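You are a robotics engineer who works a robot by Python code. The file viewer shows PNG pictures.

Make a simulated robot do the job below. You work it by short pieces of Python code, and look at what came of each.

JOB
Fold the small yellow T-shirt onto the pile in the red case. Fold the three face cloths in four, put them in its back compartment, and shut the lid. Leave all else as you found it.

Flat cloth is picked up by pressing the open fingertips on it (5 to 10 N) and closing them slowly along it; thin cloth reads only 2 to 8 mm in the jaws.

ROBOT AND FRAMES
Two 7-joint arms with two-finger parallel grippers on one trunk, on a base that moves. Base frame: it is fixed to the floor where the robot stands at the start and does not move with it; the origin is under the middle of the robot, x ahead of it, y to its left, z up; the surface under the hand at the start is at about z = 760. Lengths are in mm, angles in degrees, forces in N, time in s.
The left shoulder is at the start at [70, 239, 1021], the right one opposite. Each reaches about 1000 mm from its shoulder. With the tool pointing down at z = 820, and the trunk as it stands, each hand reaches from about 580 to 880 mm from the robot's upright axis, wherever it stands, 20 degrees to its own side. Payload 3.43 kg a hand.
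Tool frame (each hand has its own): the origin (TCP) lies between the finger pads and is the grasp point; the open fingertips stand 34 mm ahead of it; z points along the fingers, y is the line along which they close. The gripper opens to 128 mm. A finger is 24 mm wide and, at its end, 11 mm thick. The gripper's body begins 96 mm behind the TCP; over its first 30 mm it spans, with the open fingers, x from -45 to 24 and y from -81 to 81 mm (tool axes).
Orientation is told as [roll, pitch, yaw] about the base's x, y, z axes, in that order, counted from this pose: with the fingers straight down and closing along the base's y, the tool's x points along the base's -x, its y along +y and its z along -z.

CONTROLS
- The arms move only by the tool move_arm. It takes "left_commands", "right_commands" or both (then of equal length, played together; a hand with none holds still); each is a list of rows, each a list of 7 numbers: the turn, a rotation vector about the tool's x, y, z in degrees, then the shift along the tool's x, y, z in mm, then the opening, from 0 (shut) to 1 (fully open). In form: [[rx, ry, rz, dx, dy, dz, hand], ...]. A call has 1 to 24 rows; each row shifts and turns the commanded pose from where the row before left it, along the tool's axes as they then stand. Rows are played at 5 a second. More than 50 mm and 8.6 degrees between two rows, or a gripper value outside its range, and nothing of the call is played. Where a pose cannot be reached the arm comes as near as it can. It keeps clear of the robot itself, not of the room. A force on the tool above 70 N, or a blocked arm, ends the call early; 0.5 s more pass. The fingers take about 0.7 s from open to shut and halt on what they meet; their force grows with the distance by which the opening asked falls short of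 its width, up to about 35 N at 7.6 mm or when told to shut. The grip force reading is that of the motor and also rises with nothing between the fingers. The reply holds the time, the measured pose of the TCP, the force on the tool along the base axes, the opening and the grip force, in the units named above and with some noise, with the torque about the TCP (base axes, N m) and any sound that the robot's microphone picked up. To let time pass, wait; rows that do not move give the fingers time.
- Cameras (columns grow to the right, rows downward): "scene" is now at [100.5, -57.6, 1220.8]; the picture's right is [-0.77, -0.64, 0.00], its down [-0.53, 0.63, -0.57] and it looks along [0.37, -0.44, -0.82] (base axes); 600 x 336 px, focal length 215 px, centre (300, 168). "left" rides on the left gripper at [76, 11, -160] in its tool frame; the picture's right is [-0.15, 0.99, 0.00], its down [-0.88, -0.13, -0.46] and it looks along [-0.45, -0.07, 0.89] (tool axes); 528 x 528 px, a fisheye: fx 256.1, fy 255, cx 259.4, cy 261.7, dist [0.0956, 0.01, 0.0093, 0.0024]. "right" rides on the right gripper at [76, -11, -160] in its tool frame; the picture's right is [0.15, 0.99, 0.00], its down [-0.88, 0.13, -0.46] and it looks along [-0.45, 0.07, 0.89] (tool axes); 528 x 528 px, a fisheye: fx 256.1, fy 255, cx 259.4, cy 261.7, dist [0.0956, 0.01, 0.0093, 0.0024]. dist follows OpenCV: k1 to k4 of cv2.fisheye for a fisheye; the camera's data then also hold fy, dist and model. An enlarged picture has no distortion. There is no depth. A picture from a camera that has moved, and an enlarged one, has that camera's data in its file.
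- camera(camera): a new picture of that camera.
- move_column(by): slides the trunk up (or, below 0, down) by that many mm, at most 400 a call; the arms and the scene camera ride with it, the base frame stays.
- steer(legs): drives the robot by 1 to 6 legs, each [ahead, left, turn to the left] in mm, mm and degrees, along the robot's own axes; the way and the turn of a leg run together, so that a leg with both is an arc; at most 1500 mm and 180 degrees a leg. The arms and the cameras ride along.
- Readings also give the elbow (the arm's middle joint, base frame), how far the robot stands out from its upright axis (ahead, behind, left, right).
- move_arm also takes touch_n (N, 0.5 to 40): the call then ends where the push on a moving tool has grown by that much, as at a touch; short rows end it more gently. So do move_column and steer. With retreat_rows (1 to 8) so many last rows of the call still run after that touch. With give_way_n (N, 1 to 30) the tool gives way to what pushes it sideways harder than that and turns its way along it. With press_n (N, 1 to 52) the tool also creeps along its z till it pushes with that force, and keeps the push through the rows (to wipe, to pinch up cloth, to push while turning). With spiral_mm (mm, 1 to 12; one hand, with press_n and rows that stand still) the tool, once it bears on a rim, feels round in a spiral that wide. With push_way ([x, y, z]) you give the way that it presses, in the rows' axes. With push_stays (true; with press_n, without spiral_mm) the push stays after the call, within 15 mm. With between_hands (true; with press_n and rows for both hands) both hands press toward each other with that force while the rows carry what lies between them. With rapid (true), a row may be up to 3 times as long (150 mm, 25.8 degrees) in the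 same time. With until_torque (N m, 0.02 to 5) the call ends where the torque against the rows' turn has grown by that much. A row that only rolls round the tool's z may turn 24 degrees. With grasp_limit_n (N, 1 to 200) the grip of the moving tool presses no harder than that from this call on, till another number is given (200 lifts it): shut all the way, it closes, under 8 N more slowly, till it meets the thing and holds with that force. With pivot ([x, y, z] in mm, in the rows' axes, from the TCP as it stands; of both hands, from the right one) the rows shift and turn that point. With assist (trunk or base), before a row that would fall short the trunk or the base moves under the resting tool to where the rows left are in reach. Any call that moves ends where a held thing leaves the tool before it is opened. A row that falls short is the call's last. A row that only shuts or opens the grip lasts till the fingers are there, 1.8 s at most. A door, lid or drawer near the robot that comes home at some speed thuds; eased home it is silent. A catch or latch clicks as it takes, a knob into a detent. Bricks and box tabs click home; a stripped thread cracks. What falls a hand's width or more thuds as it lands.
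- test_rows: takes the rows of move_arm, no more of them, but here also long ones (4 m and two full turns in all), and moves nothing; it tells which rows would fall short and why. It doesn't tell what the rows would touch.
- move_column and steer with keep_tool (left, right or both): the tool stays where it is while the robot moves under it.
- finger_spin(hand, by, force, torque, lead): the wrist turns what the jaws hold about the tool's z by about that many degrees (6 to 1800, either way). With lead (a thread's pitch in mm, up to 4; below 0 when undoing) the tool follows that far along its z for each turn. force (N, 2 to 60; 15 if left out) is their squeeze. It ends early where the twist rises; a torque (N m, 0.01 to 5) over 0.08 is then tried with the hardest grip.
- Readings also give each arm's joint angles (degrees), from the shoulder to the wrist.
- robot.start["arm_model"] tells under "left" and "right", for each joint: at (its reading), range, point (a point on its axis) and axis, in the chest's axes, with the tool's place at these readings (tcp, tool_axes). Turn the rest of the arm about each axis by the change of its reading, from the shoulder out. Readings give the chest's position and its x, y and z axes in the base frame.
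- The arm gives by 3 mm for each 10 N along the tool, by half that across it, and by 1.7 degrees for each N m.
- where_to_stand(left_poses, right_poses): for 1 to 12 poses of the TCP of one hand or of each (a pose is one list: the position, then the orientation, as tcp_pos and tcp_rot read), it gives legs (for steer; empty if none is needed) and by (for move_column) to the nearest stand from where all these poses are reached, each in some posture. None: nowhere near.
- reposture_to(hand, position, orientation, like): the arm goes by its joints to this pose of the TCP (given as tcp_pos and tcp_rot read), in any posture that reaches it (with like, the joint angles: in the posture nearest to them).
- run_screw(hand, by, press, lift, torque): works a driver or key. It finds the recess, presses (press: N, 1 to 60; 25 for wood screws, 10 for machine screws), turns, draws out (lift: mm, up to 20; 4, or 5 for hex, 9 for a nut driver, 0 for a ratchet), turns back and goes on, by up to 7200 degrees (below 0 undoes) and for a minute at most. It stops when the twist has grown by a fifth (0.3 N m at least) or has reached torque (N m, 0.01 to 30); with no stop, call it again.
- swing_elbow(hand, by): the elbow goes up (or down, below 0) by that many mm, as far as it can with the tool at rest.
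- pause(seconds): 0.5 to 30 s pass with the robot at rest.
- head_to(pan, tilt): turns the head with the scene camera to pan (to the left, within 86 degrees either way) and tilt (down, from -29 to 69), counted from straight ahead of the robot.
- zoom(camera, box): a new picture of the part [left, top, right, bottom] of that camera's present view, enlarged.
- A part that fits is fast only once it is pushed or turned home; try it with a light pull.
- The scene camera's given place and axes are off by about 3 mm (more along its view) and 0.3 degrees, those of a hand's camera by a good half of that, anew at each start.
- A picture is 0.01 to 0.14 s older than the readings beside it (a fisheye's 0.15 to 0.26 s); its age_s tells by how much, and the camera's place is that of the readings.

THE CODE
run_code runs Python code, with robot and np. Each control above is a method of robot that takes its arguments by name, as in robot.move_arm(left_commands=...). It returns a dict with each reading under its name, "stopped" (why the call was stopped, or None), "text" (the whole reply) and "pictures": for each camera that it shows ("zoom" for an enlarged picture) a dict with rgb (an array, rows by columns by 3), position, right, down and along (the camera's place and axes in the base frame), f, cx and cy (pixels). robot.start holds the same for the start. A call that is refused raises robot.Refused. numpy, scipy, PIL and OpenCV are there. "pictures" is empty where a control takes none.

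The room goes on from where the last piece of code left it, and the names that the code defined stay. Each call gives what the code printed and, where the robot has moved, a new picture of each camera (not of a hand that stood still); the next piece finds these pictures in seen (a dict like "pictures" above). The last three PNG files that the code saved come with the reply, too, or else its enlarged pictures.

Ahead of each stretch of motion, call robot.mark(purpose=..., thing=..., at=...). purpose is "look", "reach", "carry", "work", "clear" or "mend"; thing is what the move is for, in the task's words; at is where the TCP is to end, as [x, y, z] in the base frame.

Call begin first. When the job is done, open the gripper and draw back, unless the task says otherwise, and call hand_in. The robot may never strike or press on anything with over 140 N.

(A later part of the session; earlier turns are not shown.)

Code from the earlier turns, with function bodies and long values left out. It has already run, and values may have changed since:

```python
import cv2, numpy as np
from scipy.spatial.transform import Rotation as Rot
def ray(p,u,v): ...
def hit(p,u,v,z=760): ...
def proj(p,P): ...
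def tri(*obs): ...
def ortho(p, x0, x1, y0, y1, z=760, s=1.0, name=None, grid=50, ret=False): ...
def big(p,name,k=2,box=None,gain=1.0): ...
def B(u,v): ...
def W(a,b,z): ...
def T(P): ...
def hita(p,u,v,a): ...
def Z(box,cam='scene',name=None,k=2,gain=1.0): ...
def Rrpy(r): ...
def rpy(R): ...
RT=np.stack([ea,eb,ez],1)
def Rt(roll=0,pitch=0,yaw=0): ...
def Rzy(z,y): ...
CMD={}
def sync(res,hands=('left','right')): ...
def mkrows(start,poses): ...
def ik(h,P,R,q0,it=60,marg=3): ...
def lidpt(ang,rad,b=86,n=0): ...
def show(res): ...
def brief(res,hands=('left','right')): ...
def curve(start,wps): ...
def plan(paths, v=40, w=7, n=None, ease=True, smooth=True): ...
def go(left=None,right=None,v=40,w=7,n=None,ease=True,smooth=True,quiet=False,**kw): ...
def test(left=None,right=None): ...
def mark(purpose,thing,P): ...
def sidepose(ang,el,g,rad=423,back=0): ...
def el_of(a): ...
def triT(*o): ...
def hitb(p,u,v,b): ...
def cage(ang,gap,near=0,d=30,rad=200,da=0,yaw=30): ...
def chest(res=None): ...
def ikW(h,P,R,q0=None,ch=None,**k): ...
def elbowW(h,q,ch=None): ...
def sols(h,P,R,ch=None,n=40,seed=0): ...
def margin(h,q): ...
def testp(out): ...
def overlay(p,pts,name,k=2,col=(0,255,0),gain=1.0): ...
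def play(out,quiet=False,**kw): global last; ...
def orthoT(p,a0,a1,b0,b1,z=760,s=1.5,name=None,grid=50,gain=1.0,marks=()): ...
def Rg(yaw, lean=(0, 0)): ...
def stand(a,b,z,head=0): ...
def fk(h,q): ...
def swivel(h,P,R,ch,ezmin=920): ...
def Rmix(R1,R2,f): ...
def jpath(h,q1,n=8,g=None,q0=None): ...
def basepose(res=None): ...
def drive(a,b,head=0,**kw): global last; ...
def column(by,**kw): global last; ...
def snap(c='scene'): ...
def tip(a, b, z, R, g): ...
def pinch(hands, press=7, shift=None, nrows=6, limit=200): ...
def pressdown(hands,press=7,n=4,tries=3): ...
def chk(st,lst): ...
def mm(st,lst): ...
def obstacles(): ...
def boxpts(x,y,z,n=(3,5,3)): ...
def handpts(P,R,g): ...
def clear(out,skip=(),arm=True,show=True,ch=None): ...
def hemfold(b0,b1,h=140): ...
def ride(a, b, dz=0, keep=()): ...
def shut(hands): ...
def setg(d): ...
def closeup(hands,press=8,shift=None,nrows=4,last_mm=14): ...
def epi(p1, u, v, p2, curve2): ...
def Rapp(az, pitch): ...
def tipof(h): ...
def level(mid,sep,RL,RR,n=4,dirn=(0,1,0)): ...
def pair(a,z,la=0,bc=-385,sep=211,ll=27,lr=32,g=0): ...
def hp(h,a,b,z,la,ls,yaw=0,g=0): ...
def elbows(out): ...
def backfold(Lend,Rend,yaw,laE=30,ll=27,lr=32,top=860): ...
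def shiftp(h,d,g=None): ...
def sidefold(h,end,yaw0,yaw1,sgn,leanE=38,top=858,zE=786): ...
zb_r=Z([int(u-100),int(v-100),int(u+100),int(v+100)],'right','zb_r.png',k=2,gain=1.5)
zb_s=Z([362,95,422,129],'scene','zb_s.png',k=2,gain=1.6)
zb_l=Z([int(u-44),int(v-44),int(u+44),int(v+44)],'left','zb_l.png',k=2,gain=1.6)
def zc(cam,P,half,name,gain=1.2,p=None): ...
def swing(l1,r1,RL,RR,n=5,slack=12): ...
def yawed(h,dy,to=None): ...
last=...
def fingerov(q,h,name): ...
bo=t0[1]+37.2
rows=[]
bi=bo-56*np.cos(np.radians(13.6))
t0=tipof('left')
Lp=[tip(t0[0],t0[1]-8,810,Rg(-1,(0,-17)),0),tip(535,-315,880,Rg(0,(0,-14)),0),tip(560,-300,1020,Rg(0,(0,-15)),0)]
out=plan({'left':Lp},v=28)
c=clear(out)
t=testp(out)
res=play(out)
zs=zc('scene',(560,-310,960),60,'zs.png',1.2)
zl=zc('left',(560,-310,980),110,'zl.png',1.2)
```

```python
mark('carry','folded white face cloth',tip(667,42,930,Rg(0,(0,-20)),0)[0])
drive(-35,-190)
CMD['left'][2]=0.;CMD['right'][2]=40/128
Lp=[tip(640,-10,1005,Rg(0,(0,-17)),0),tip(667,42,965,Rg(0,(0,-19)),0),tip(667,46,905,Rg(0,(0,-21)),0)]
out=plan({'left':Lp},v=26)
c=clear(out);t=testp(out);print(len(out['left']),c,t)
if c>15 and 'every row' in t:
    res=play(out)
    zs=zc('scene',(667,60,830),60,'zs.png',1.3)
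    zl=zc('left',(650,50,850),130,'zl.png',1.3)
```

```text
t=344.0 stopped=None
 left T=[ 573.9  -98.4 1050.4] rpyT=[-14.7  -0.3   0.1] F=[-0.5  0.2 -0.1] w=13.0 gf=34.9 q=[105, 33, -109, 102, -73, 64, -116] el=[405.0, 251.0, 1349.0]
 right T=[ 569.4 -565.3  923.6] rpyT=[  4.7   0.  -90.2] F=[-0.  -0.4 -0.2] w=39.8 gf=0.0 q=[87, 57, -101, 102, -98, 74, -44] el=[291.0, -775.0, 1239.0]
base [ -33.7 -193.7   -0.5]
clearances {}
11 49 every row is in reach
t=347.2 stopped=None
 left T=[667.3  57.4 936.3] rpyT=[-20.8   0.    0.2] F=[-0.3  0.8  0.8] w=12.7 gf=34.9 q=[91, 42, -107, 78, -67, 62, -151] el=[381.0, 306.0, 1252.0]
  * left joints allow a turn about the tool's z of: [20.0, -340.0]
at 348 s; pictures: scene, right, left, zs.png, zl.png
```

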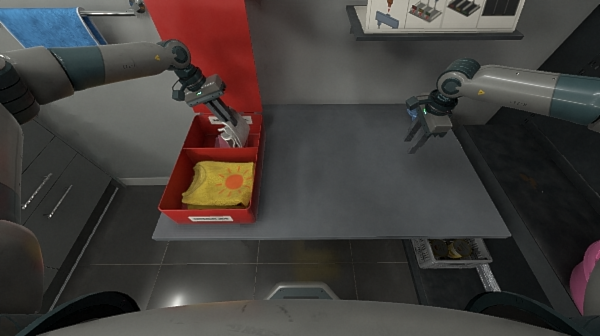

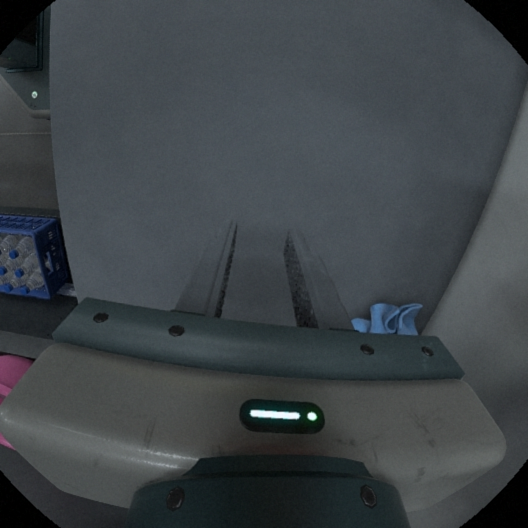

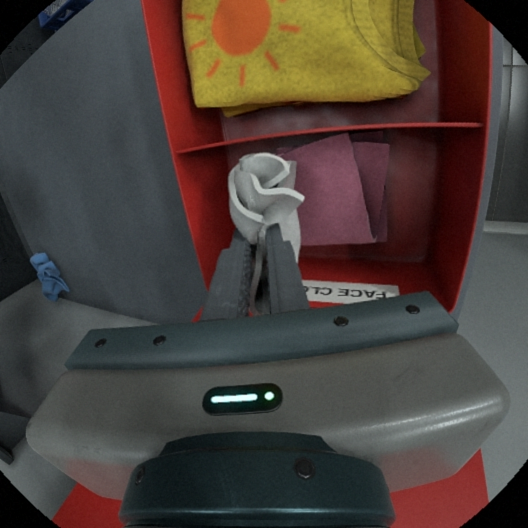

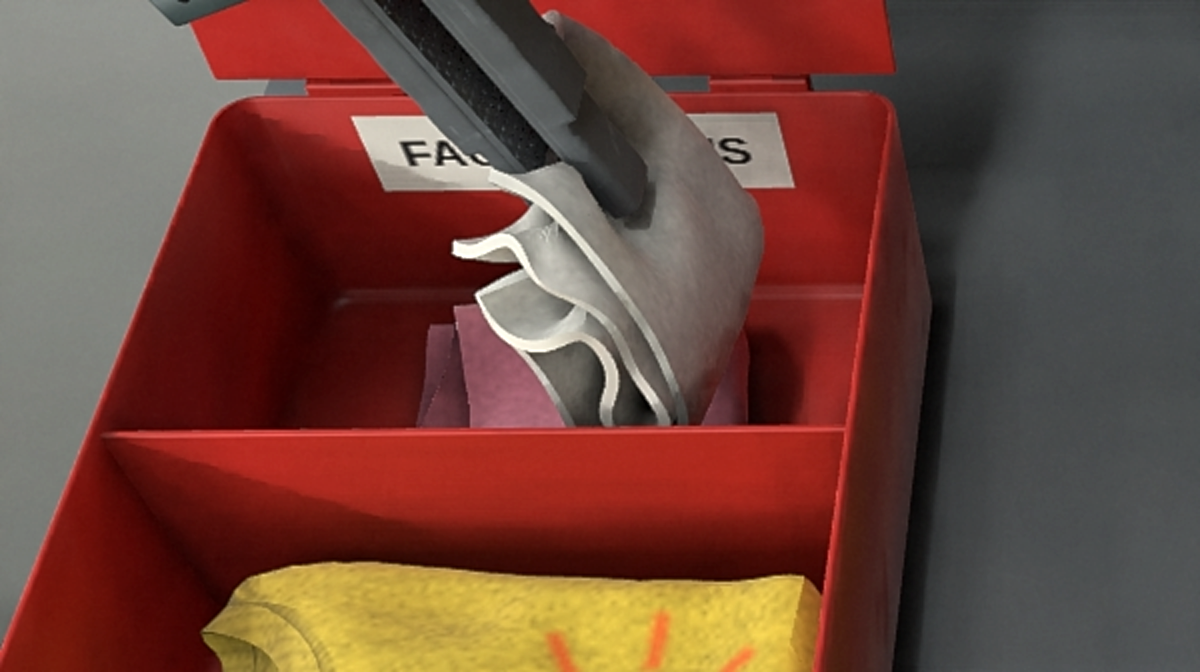

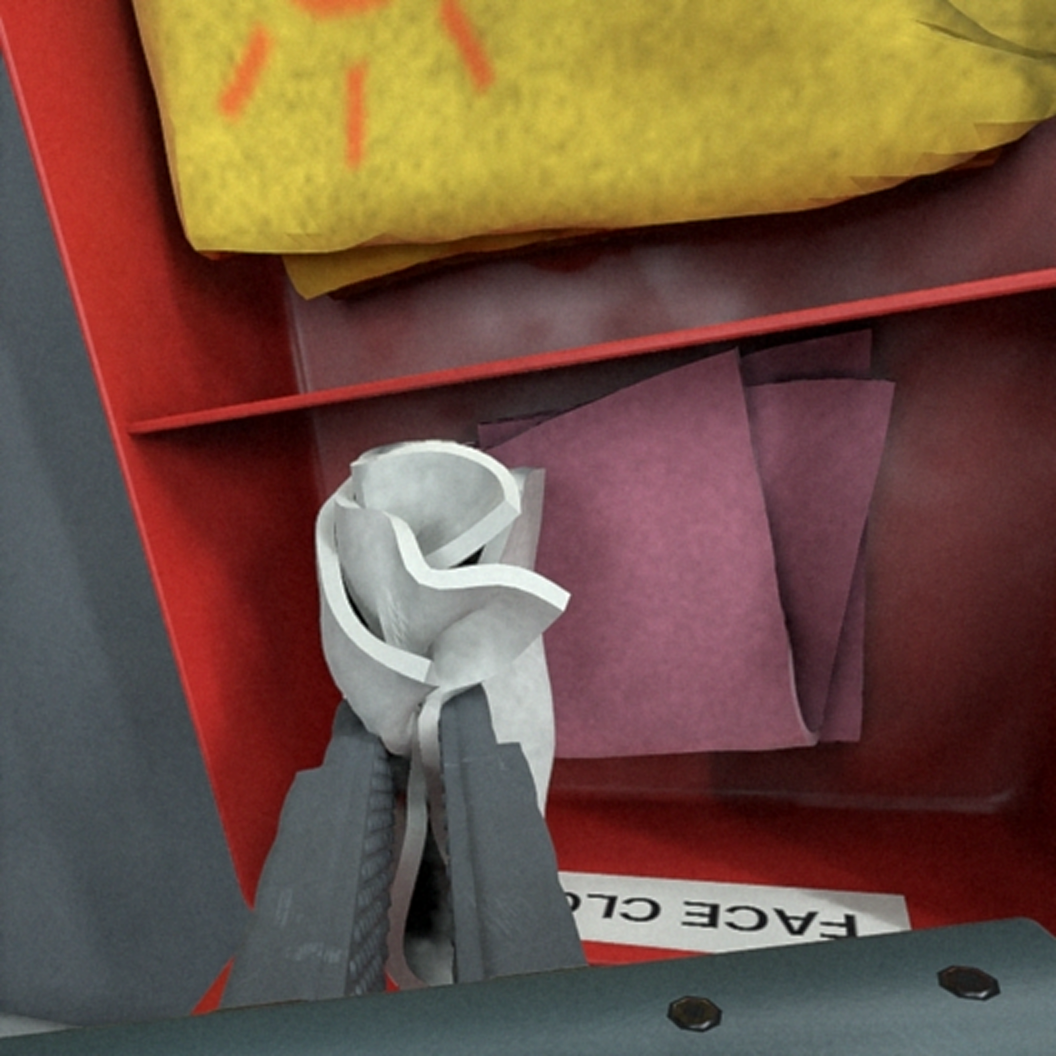

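```python
Lp=[tip(667,47,866,Rg(0,(0,-22)),0),tip(667,64,850,Rg(0,(0,-24)),0),tip(667,90,827,Rg(0,(0,-25)),0),tip(667,104,806,Rg(0,(0,-25)),0)]
out=plan({'left':Lp},v=15)
c=clear(out);t=testp(out);print(len(out['left']),c,t)
if c>10 and 'every row' in t:
    mark('carry','folded white face cloth',Lp[-1][0])
    res=play(out)
    zs=zc('scene',(667,80,810),50,'zs.png',1.4)
    zl=zc('left',(640,80,800),120,'zl.png',1.4)
```

```text
clearances {('left', 'caseL'): (17, 9), ('left', 'caseB'): (43, 9), ('left', 'lid'): (37, 8)}
10 17 every row is in reach
t=350.1 stopped=None
 left T=[666.8 117.4 837.2] rpyT=[-25.1   0.    0. ] F=[-0.1  0.4  1.7] w=12.6 gf=34.8 q=[78, 43, -104, 66, -62, 59, -168] el=[366.0, 314.0, 1186.0]
  * left joints allow a turn about the tool's z of: [0.0, -360.0]
at 350 s; pictures: scene, left, zs.png, zl.png
```

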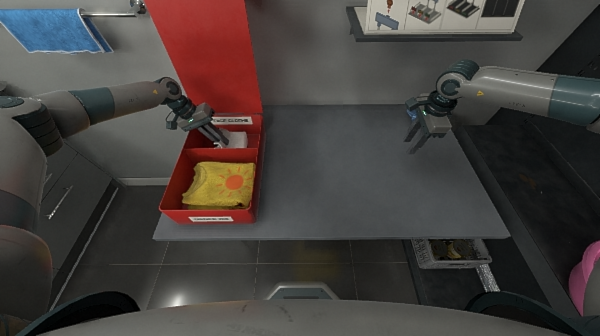

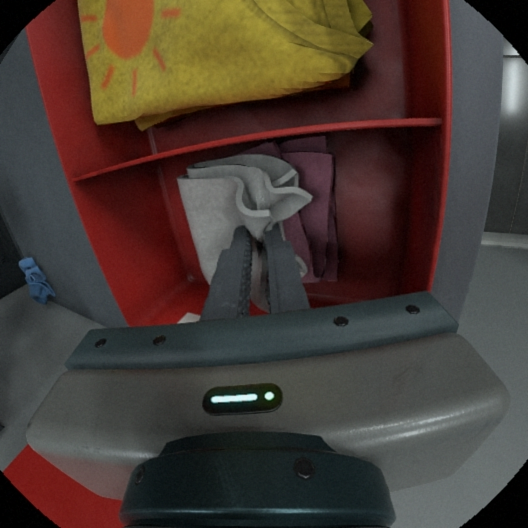

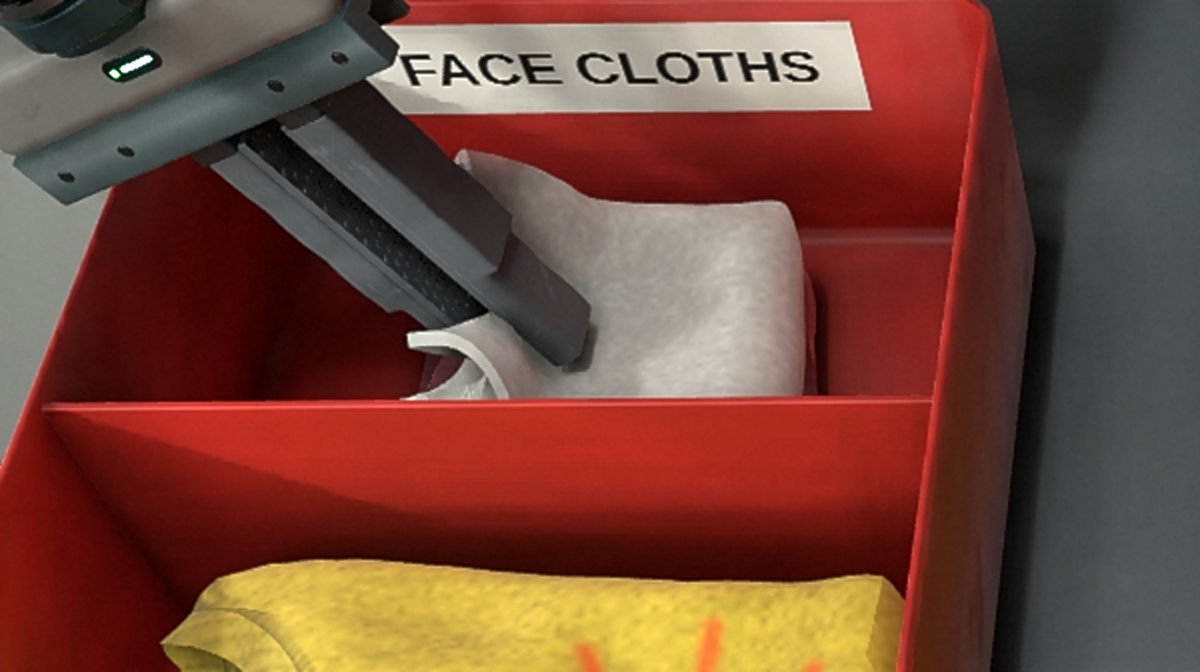

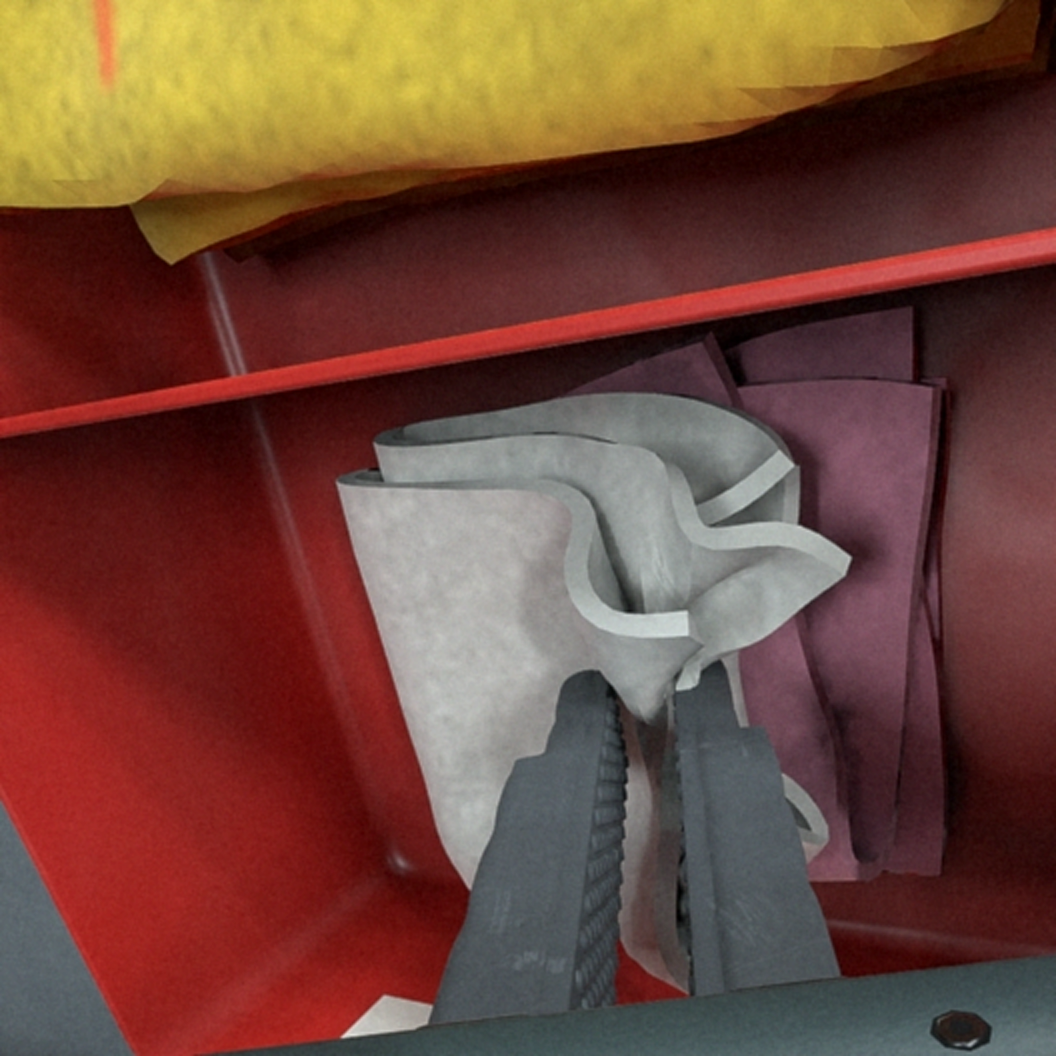

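```python
sync(last,['left'])
t0=tipof('left')
Lp1=[tip(667,110,808,Rg(0,(0,-23)),26),tip(667,123,813,Rg(0,(0,-17)),54)]
Lp2=[tip(667,126,850,Rg(0,(0,-14)),56),tip(685,100,935,Rg(0,(0,-4)),56)]
o1=plan({'left':Lp1},n=5,ease=False)
print(clear(o1),testp(o1))
mark('clear','folded white face cloth',Lp2[-1][0])
res=play(o1,quiet=True)
res=go(left=Lp2,v=26)
pl=snap('left');orthoT(pl,560,780,-70,240,z=795,s=3,name='lo.png',grid=20,gain=1.3)
zs=zc('scene',(667,80,810),50,'zs.png',1.4)
zl=zc('left',(660,85,790),75,'zl.png',1.4)
```

```text
clearances {('left', 'caseL'): (22, 4), ('left', 'lid'): (37, 0)}
22 every row is in reach
t=353.3 stopped=None
 left T=[685.5 101.7 968.7] rpyT=[-4.   0.1  0.1] F=[-0.7  0.5 -1. ] w=56.7 gf=0.0 q=[98, 38, -113, 75, -76, 72, -146] el=[396.0, 281.0, 1293.0]
  * left joints allow a turn about the tool's z of: [20.0, -330.0]
at 353 s; pictures: scene, left, lo.png, zs.png, zl.png
```

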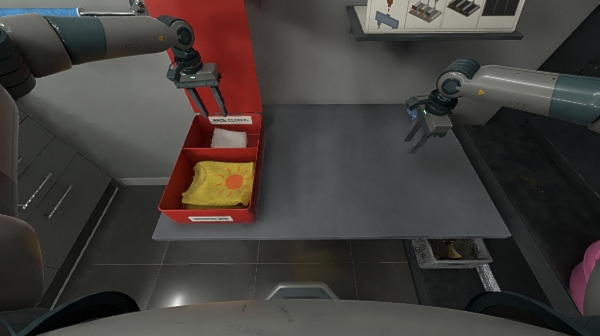

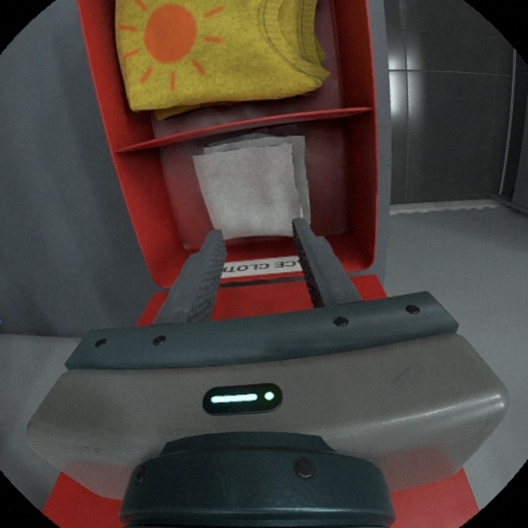

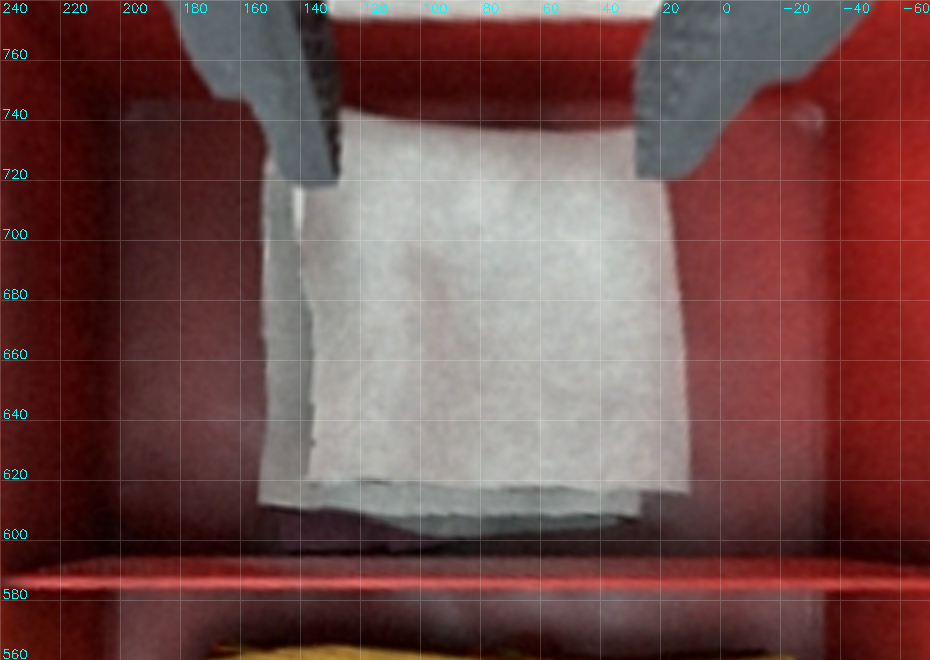

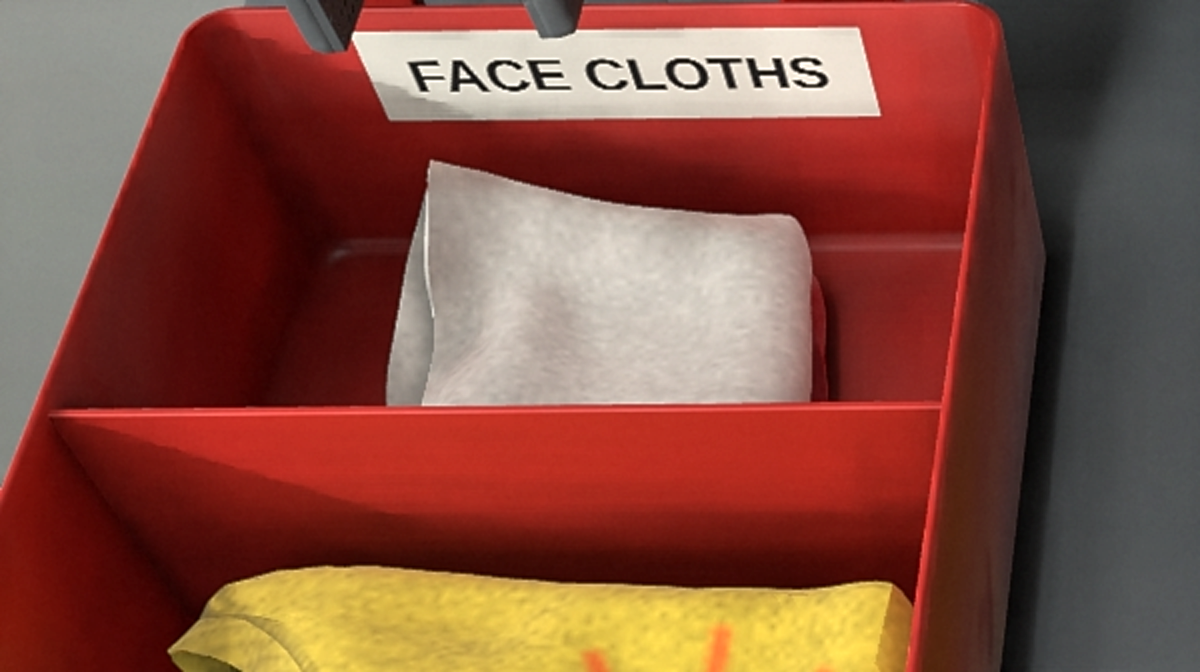

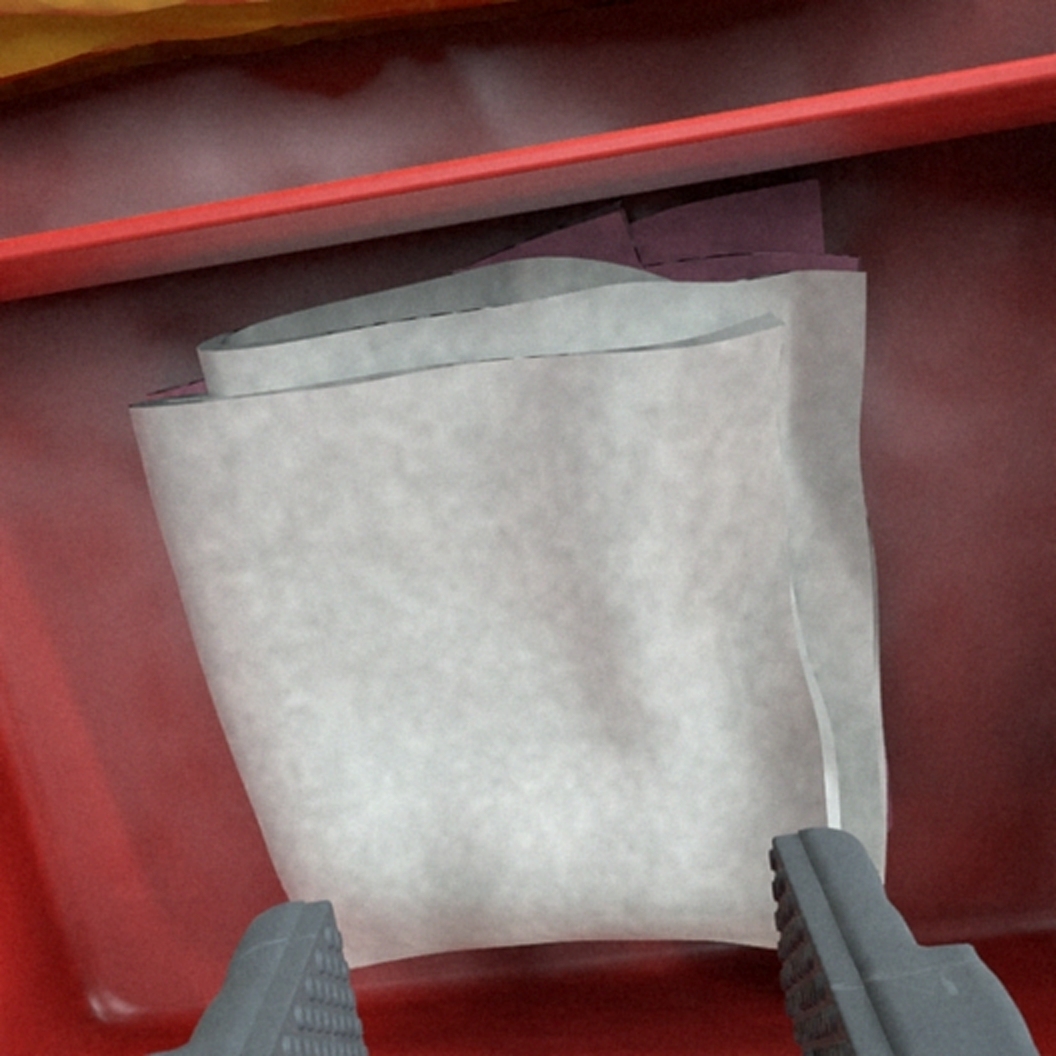

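```python
print('P',triT((zb_l,569,728),(zb_s,163,383),(zb_r,87,697)))
print('Q',triT((zb_l,548,620),(zb_s,290,303),(zb_r,153,705)))
print('fold',triT((zb_l,363,855),(zb_s,112,255),(zb_r,210,584)))
print('S',triT((zb_s,528,68),(zb_r,467,645)))
# P's edge along the curl
cs=[(163,385),(200,400),(250,418),(295,420),(325,400),(346,365),(343,342),(310,345),(260,372),(215,387)]
for u,v in ((92,730),(100,758),(115,776),(140,776),(165,765),(180,745)): print('curl',epi(zb_r,u,v,zb_s,cs))
cl=[(569,728),(600,712),(630,692),(643,672),(625,650),(595,643),(570,660),(562,710),(556,780)]
for u,v in ((92,730),(100,758),(115,776),(140,776),(165,765),(180,745)): print('curl-l',epi(zb_r,u,v,zb_l,cl))
# P's other edge, going down
sd=[(569,730),(562,760),(558,800),(585,822),(630,820),(690,802),(745,782)]
for u,v in ((105,697),(122,700)): print('side',epi(zb_r,u,v,zb_l,sd))
for u,v in ((160,400),(165,425),(172,450),(170,490)): print('side-s',epi(zb_s,u,v,zb_l,sd))
# Q's edges
qs=[(290,303),(330,305),(365,290),(420,215),(470,145),(528,68)]
for u,v in ((175,722),(210,730),(260,715),(350,688),(420,672)): print('Qedge1',epi(zb_r,u,v,zb_s,qs))
ql=[(548,620),(542,680),(530,745),(490,785),(440,820),(365,852)]
for u,v in ((265,318),(215,348),(170,335),(130,300)): print('Qedge2',epi(zb_s,u,v,zb_l,ql))
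```

```text
P (array([ 830.1, -705.3,  796.4]), [1.5, 1.9, 0.7])
Q (array([ 833.5, -728.3,  817. ]), [1.8, 2.1, 1.5])
fold (array([ 913.3, -717.3,  762.9]), [2.0, 2.6, 0.8])
S (array([ 934.2, -810.9,  805.3]), [0.7, 0.7])
curl (array([ 820.8, -714.2,  800.7]), 0.0)
curl (array([ 815.3, -723.7,  801.3]), 0.0)
curl (array([ 813.1, -732.8,  804.5]), 0.0)
curl (array([ 821.9, -740.9,  800.4]), 0.5)
curl (array([ 838.4, -748.3,  786. ]), 0.1)
curl (array([ 862.8, -751.4,  758.5]), 0.0)
curl-l (array([ 815.3, -714.4,  812.7]), 0.0)
curl-l (array([ 818.5, -723.8,  793.8]), 0.0)
curl-l (array([ 817.6, -733.5,  794. ]), 0.0)
curl-l (array([ 828.6, -742.8,  785. ]), 0.0)
curl-l (array([ 832. , -746.9,  798.8]), 0.0)
curl-l (array([ 845.4, -747.6,  790.8]), 0.0)
side (array([ 845.8, -709.9,  773. ]), 0.5)
side (array([ 849.9, -716.9,  771.1]), 1.4)
side-s (array([ 832.3, -707.4,  791.7]), 0.0)
side-s (array([ 850.1, -718.1,  768.2]), 0.0)
side-s (array([ 849.2, -721.5,  761.3]), 0.0)
side-s (array([ 838. , -719.5,  758.9]), 0.0)
Qedge1 (array([ 836.1, -737.5,  816. ]), 0.0)
Qedge1 (array([ 844.9, -750.5,  812.6]), 0.0)
Qedge1 (array([ 860. , -761.9,  814.1]), 0.0)
Qedge1 (array([ 851.4, -768.9,  861.8]), 0.0)
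Qedge1 (array([ 891.7, -791.3,  835.2]), 1.0)
Qedge2 (array([ 830.1, -723.7,  817.3]), 0.0)
Qedge2 (array([ 838.5, -718.5,  801.6]), 0.0)
Qedge2 (array([ 822.7, -700.6,  818.9]), 0.0)
Qedge2 (array([ 899.7, -720.2,  763.6]), 0.0)
at 353 s; pictures: none, as the robot has not moved
```

```python
nP=np.array([0.707,-0.405,0.58]);zP=np.array([0.36,-0.48,-0.80]);zP/=np.linalg.norm(zP)
RB=Rzy(zP,nP);print(RT.T@RB,rpy(RT.T@RB))
GB=np.array([834,-722,779.])
for stn in ((-34,-388),(-15,-388),(0,-388),(-34,-430)):
    chk((*stn,1258),[('right',tip(*(GB-zP*70),RB,30)),('right',tip(*GB,RB,20)),('right',pair(470,1022,0,lr=46)[1]),('right',pair(660,843,0,lr=46)[1]),('right',hp('right',495,-490,783,25,46))])
print(ride(-34,-388),ride(-20,-388))
```

```text
[[ 0.6  0.7  0.4]
 [ 0.8 -0.4 -0.5]
 [-0.2  0.6 -0.8]] [  35.4  -11.2 -127.9]
(-34, -388, 1258)  | m38 q7=-4 q4=53 | m30 q7=-14 q4=32 | m23 q7=-47 q4=120 | m57 q7=-75 q4=68 | m33 q7=-23 q4=110
(-15, -388, 1258)  | m37 q7=0 q4=60 | m38 q7=-8 q4=43 | m20 q7=-44 q4=123 | m60 q7=-72 q4=74 | m30 q7=-38 q4=113
(0, -388, 1258)  | m37 q7=2 q4=65 | m37 q7=-4 q4=50 | m17 q7=-36 q4=126 | m61 q7=-69 q4=77 | m28 q7=-34 q4=115
(-34, -430, 1258)  | m35 q7=-2 q4=51 | m28 q7=-13 q4=30 | m22 q7=-25 q4=121 | m54 q7=-70 q4=69 | m32 q7=-26 q4=111
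clearances {('left', 'lid'): (39, 0)}
clearances {('left', 'lid'): (25, 0)}
38 25
at 353 s; pictures: none, as the robot has not moved
```

```python
pre=tip(*(GB-zP*80),RB,24)
mark('reach','blue face cloth',pre[0])
drive(-20,-388)
CMD['left'][2]=56/128;CMD['right'][2]=40/128
print(tipof('left'),tipof('right'))
Lp=[tip(620,-190,960,Rg(40,(0,-34)),50),tip(520,-255,945,Rg(90,(0,-72)),40)]
Rp=[tip(710,-715,875,Rmix(CMD['right'][1],RB,0.7),30),pre]
out=plan({'left':Lp,'right':Rp},v=36,w=8)
c=clear(out);t=testp(out);print(len(out['left']),c,t)
if c>20 and 'every row' in t:
    res=play(out)
    zr=zc('right',(830,-722,790),70,None,1.7)
    P,R,g=tip(*GB,RB,18)
    overlay(zr,[P+R@np.array([x,y,34]) for x in(-12,0,12) for y in(-20,-9,9,20)],'o.png',k=1)
    zs=zc('scene',(830,-725,790),28,'zs.png',1.7)
    zl=zc('left',(830,-725,790),44,'zl.png',1.7)
```

```text
t=355.3 stopped=None
 left T=[700.6 -98.6 968.9] rpyT=[-4.   0.1 -0.4] F=[-0.5  0.3 -0.4] w=56.7 gf=0.1 q=[98, 38, -113, 75, -76, 72, -146] el=[413.0, 84.0, 1293.0]
 right T=[ 578.8 -766.3  922.8] rpyT=[  4.7   0.1 -90.7] F=[ 0.7 -0.3 -0.2] w=39.8 gf=0.2 q=[87, 57, -101, 102, -98, 74, -44] el=[298.0, -972.0, 1238.0]
base [ -22.2 -387.2   -0.8]
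[ 700.5 -101.   935. ] [ 581.6 -766.3  888.9]
clearances {('left', 'lid'): (31, 0), ('right', 'shelf'): (28, 11)}
15 28 every row is in reach
t=359.5 stopped=None
 left T=[ 520.1 -222.   955.7] rpyT=[-0.5 72.  89.6] F=[-2.7  0.5  4.6] w=40.7 gf=0.1 q=[69, 60, -97, 102, -19, 41, -104] el=[281.0, 204.0, 1167.0]
 right T=[ 793.7 -667.   871.1] rpyT=[  35.3  -11.2 -127.6] F=[-1.2 -0.2 -1.4] w=23.8 gf=0.0 q=[80, 19, -105, 62, -128, 77, -2] el=[450.0, -745.0, 1179.0]
  * left joints allow a turn about the tool's z of: [100.0, -310.0]
  * right joints allow a turn about the tool's z of: [190.0, -170.0]
at 360 s; pictures: scene, right, left, o.png, zs.png, zl.png
```

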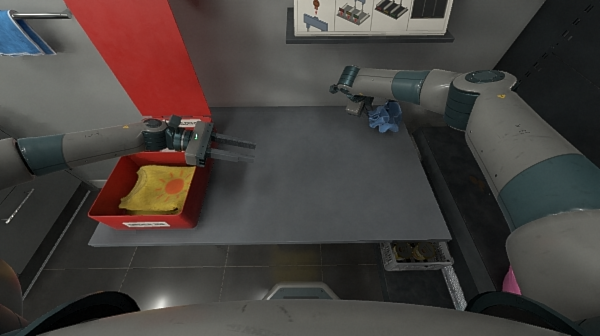

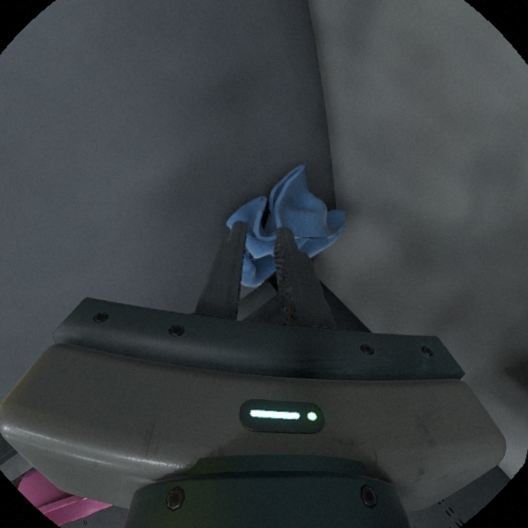

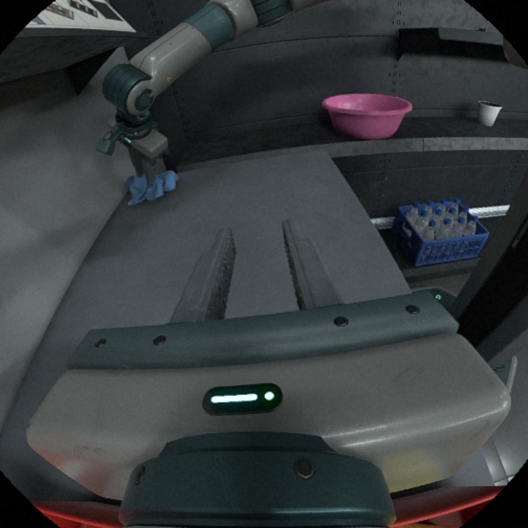

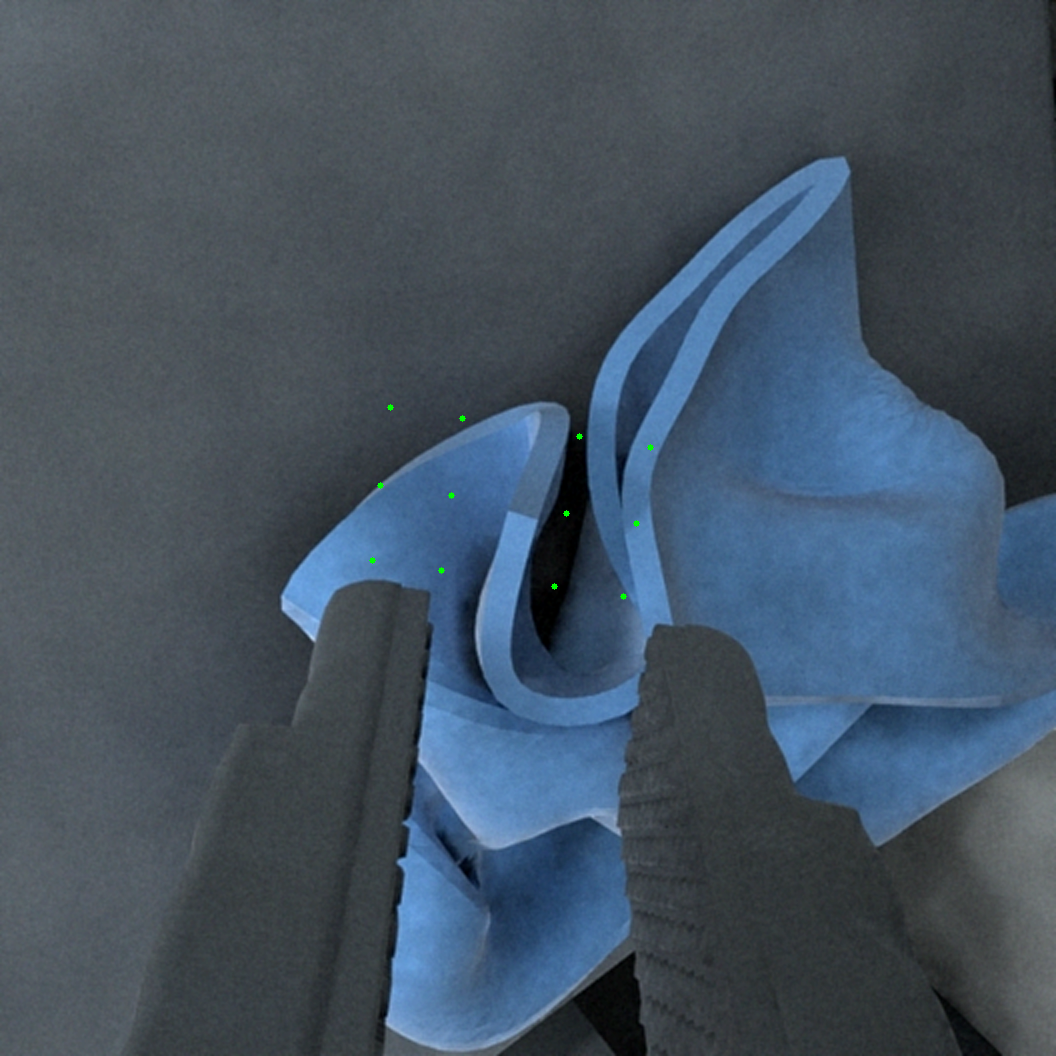

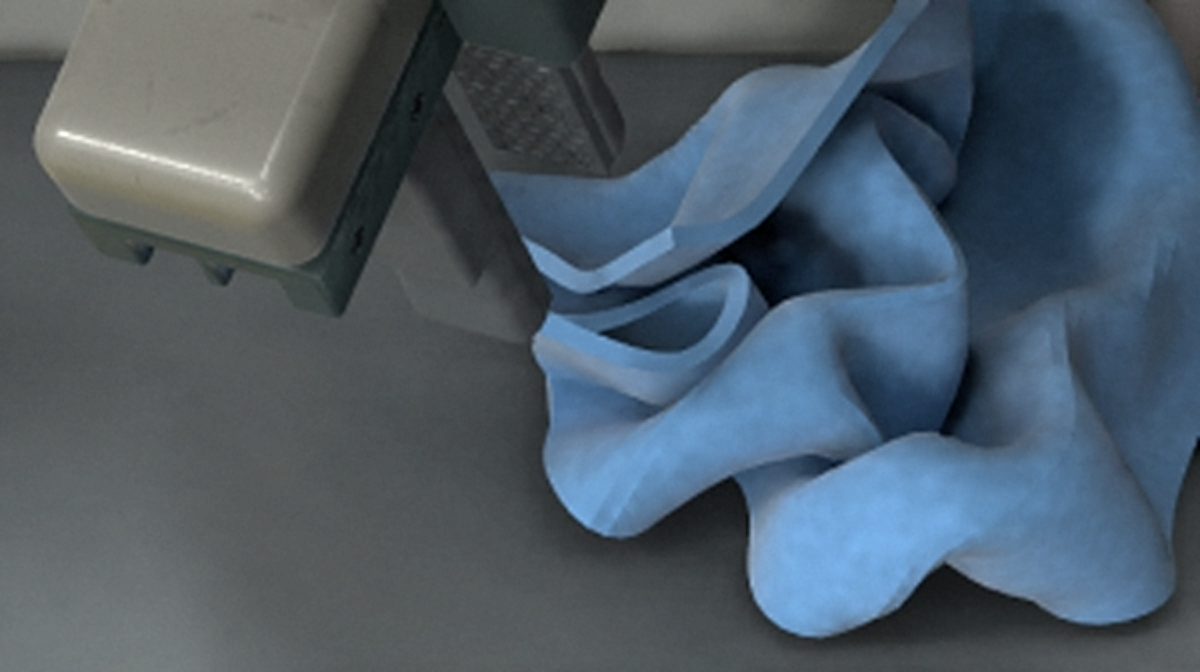

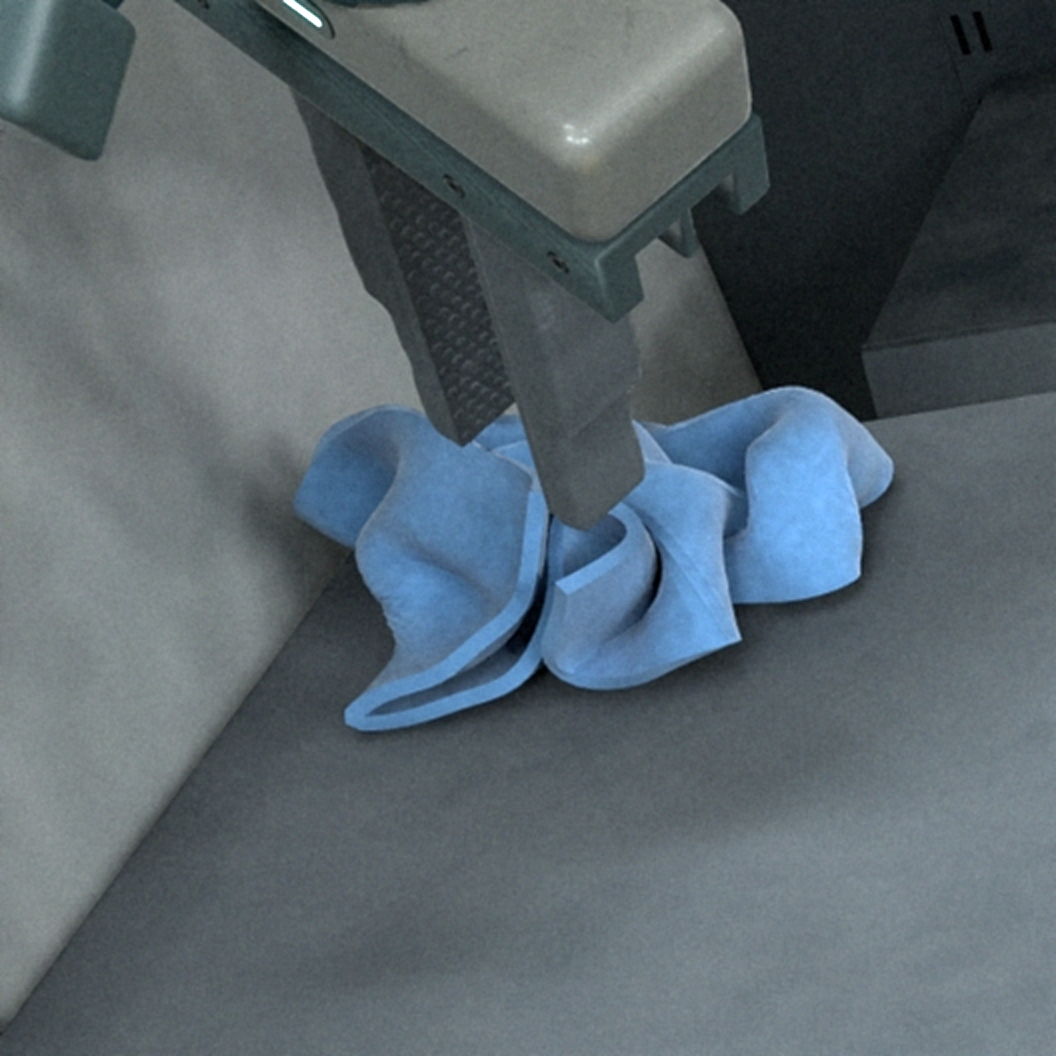

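```python
RBt=RT.T@RB
def loc(X): return np.round(RBt.T@(np.array(X)-GB),1)
P,e=triT((zr,521,515),(zl,563,586));print('P',P,e,loc(P))
top=[(563,586),(595,568),(625,550),(637,530),(622,512)]
for u,v in ((508,560),(497,610),(495,660),(515,700)): X,e=epi(zr,u,v,zl,top);print('top',X,e,loc(X))
sd=[(561,590),(556,620),(549,655),(560,676),(590,684),(640,680),(690,660),(738,640)]
for u,v in ((535,475),(548,440),(552,412),(500,418),(440,450)): X,e=epi(zr,u,v,zl,sd);print('side',X,e,loc(X))
qe=[(537,490),(532,540),(522,595),(490,632),(440,672),(380,700)]
for u,v in ((655,610),(640,540),(645,460),(680,390)): X,e=epi(zr,u,v,zl,qe);print('Q',X,e,loc(X))
le=[(552,520),(548,590),(535,655),(500,688),(440,708),(370,724)]
for u,v in ((618,560),(604,480),(606,400),(630,340)): X,e=epi(zr,u,v,zl,le);print('low',X,e,loc(X))
```

```text
P [ 829.4 -709.7  795.3] [0.8, 0.8] [  3.6   1.  -20.6]
top [ 825.5 -714.8  795.3] 0.1 [ -2.6   0.3 -19.6]
top [ 821.  -722.7  794.6] 0.0 [-11.4  -0.1 -16.9]
top [ 817.4 -732.1  794.1] 0.0 [-20.7   0.9 -13.2]
top [ 816.6 -738.   797.8] 0.0 [-26.5   4.9 -13.6]
side [ 837.9 -715.2  784.1] 0.0 [ 6.7  2.9 -5.9]
side [ 845.1 -719.5  775.1] 0.0 [9.4 4.6 5.9]
side [ 851.7 -727.3  762.4] 0.3 [ 9.8  5.3 22.2]
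side [ 836.8 -703.5  782.4] 0.0 [ 15.3  -3.7 -10.6]
side [ 822.2 -687.3  798.6] 0.0 [ 16.  -11.6 -36.6]
Q [ 841.5 -735.4  802.4] 0.1 [-10.4  24.1  -9.6]
Q [ 847.1 -731.4  792.4] 0.0 [-2.  20.8 -1.5]
Q [ 855.9 -727.5  783.1] 0.1 [ 8.1 20.2  7.2]
Q [ 868.5 -726.9  775.8] 0.1 [17.6 24.8 17.3]
low [ 843.9 -736.3  788.6] 0.1 [-6.9 18.4  2.7]
low [ 851.2 -732.7  776.2] 0.1 [ 2.6 15.  13.6]
low [ 860.  -728.2  766.3] 0.0 [13.3 13.8 22.5]
low [ 869.  -724.1  762.5] 0.1 [22.6 16.4 26.8]
at 360 s; pictures: none, as the robot has not moved
```

```python
RB2=RB@Rot.from_euler('y',-11,degrees=True).as_matrix();z2=(RT.T@RB2)[:,2];print(z2)
G2=GB+RBt@np.array([-4.5,0,2.5])
path=[tip(*(G2-z2*40),RB2,16),tip(*G2,RB2,15)]
out=plan({'right':path},v=14,w=3)
c=clear(out);t=testp(out);print(len(out['right']),c,t,G2)
if c>20 and 'every row' in t:
    mark('reach','blue face cloth corner',path[-1][0])
    res=play(out,grasp_limit_n=200)
    zr=zc('right',(830,-720,785),80,'zr.png',1.9)
    zl=zc('left',(830,-725,790),44,'zl.png',1.7)
```

```text
[ 0.2 -0.6 -0.7]
clearances {('right', 'shelf'): (38, 0)}
8 38 right hand would fall short: row 7 (row 7: the arm is stretched; short by 14.0 mm and 0.0 degrees; the last pose is in reach with the trunk moved by -50.0 mm; with assist the robot looks for a place from which the rows are in reach) [ 832.2 -726.7  777.9]
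at 360 s; pictures: scene
```

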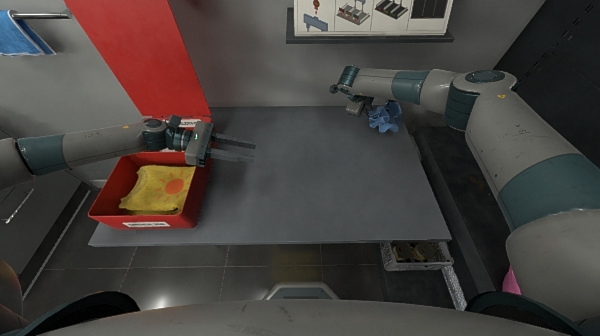

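```python
for ang in (5,3,1,0,-3):
    RB2=RB@Rot.from_euler('y',-ang,degrees=True).as_matrix();z2=(RT.T@RB2)[:,2]
    G2=GB+RBt@np.array([-3.5,0,2.5])
    path=[tip(*(G2-z2*40),RB2,16),tip(*G2,RB2,15)]
    out=plan({'right':path},v=14,w=3)
    t=testp(out);o=swivel('right',path[-1][0],RB2,stand(*basepose()[:2],1258));print(ang,t[:60],None if o is None else o[1].round())
    if 'every row' in t and o is not None and o[1][3]>27: break
c=clear(out);print(ang,c)
if c>20 and 'every row' in t:
    mark('reach','blue face cloth corner',path[-1][0])
    res=play(out,grasp_limit_n=200)
    print(loc(T(np.array(res['right_tcp_pos'])+Rrpy(res['right_tcp_rot'])[:,2]*34)))
    zr=zc('right',(830,-720,785),80,'zr.png',1.9)
    zl=zc('left',(830,-725,790),44,'zl.png',1.7)
```

```text
5 every row is in reach [  73.    9. -109.   29. -122.   66.  -15.]
clearances {('right', 'shelf'): (39, 0)}
5 39
t=361.6 stopped=None
 right T=[ 823.4 -707.4  804.3] rpyT=[  36.2  -15.2 -130.9] F=[-1.4 -0.3 -1.2] w=14.8 gf=0.2 q=[73, 10, -105, 33, -126, 68, -13] el=[450.0, -674.0, 1125.0]
  * right joints allow a turn about the tool's z of: [190.0, -160.0]
[-3.   0.9  2.8]
at 362 s; pictures: scene, right, zr.png, zl.png
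```

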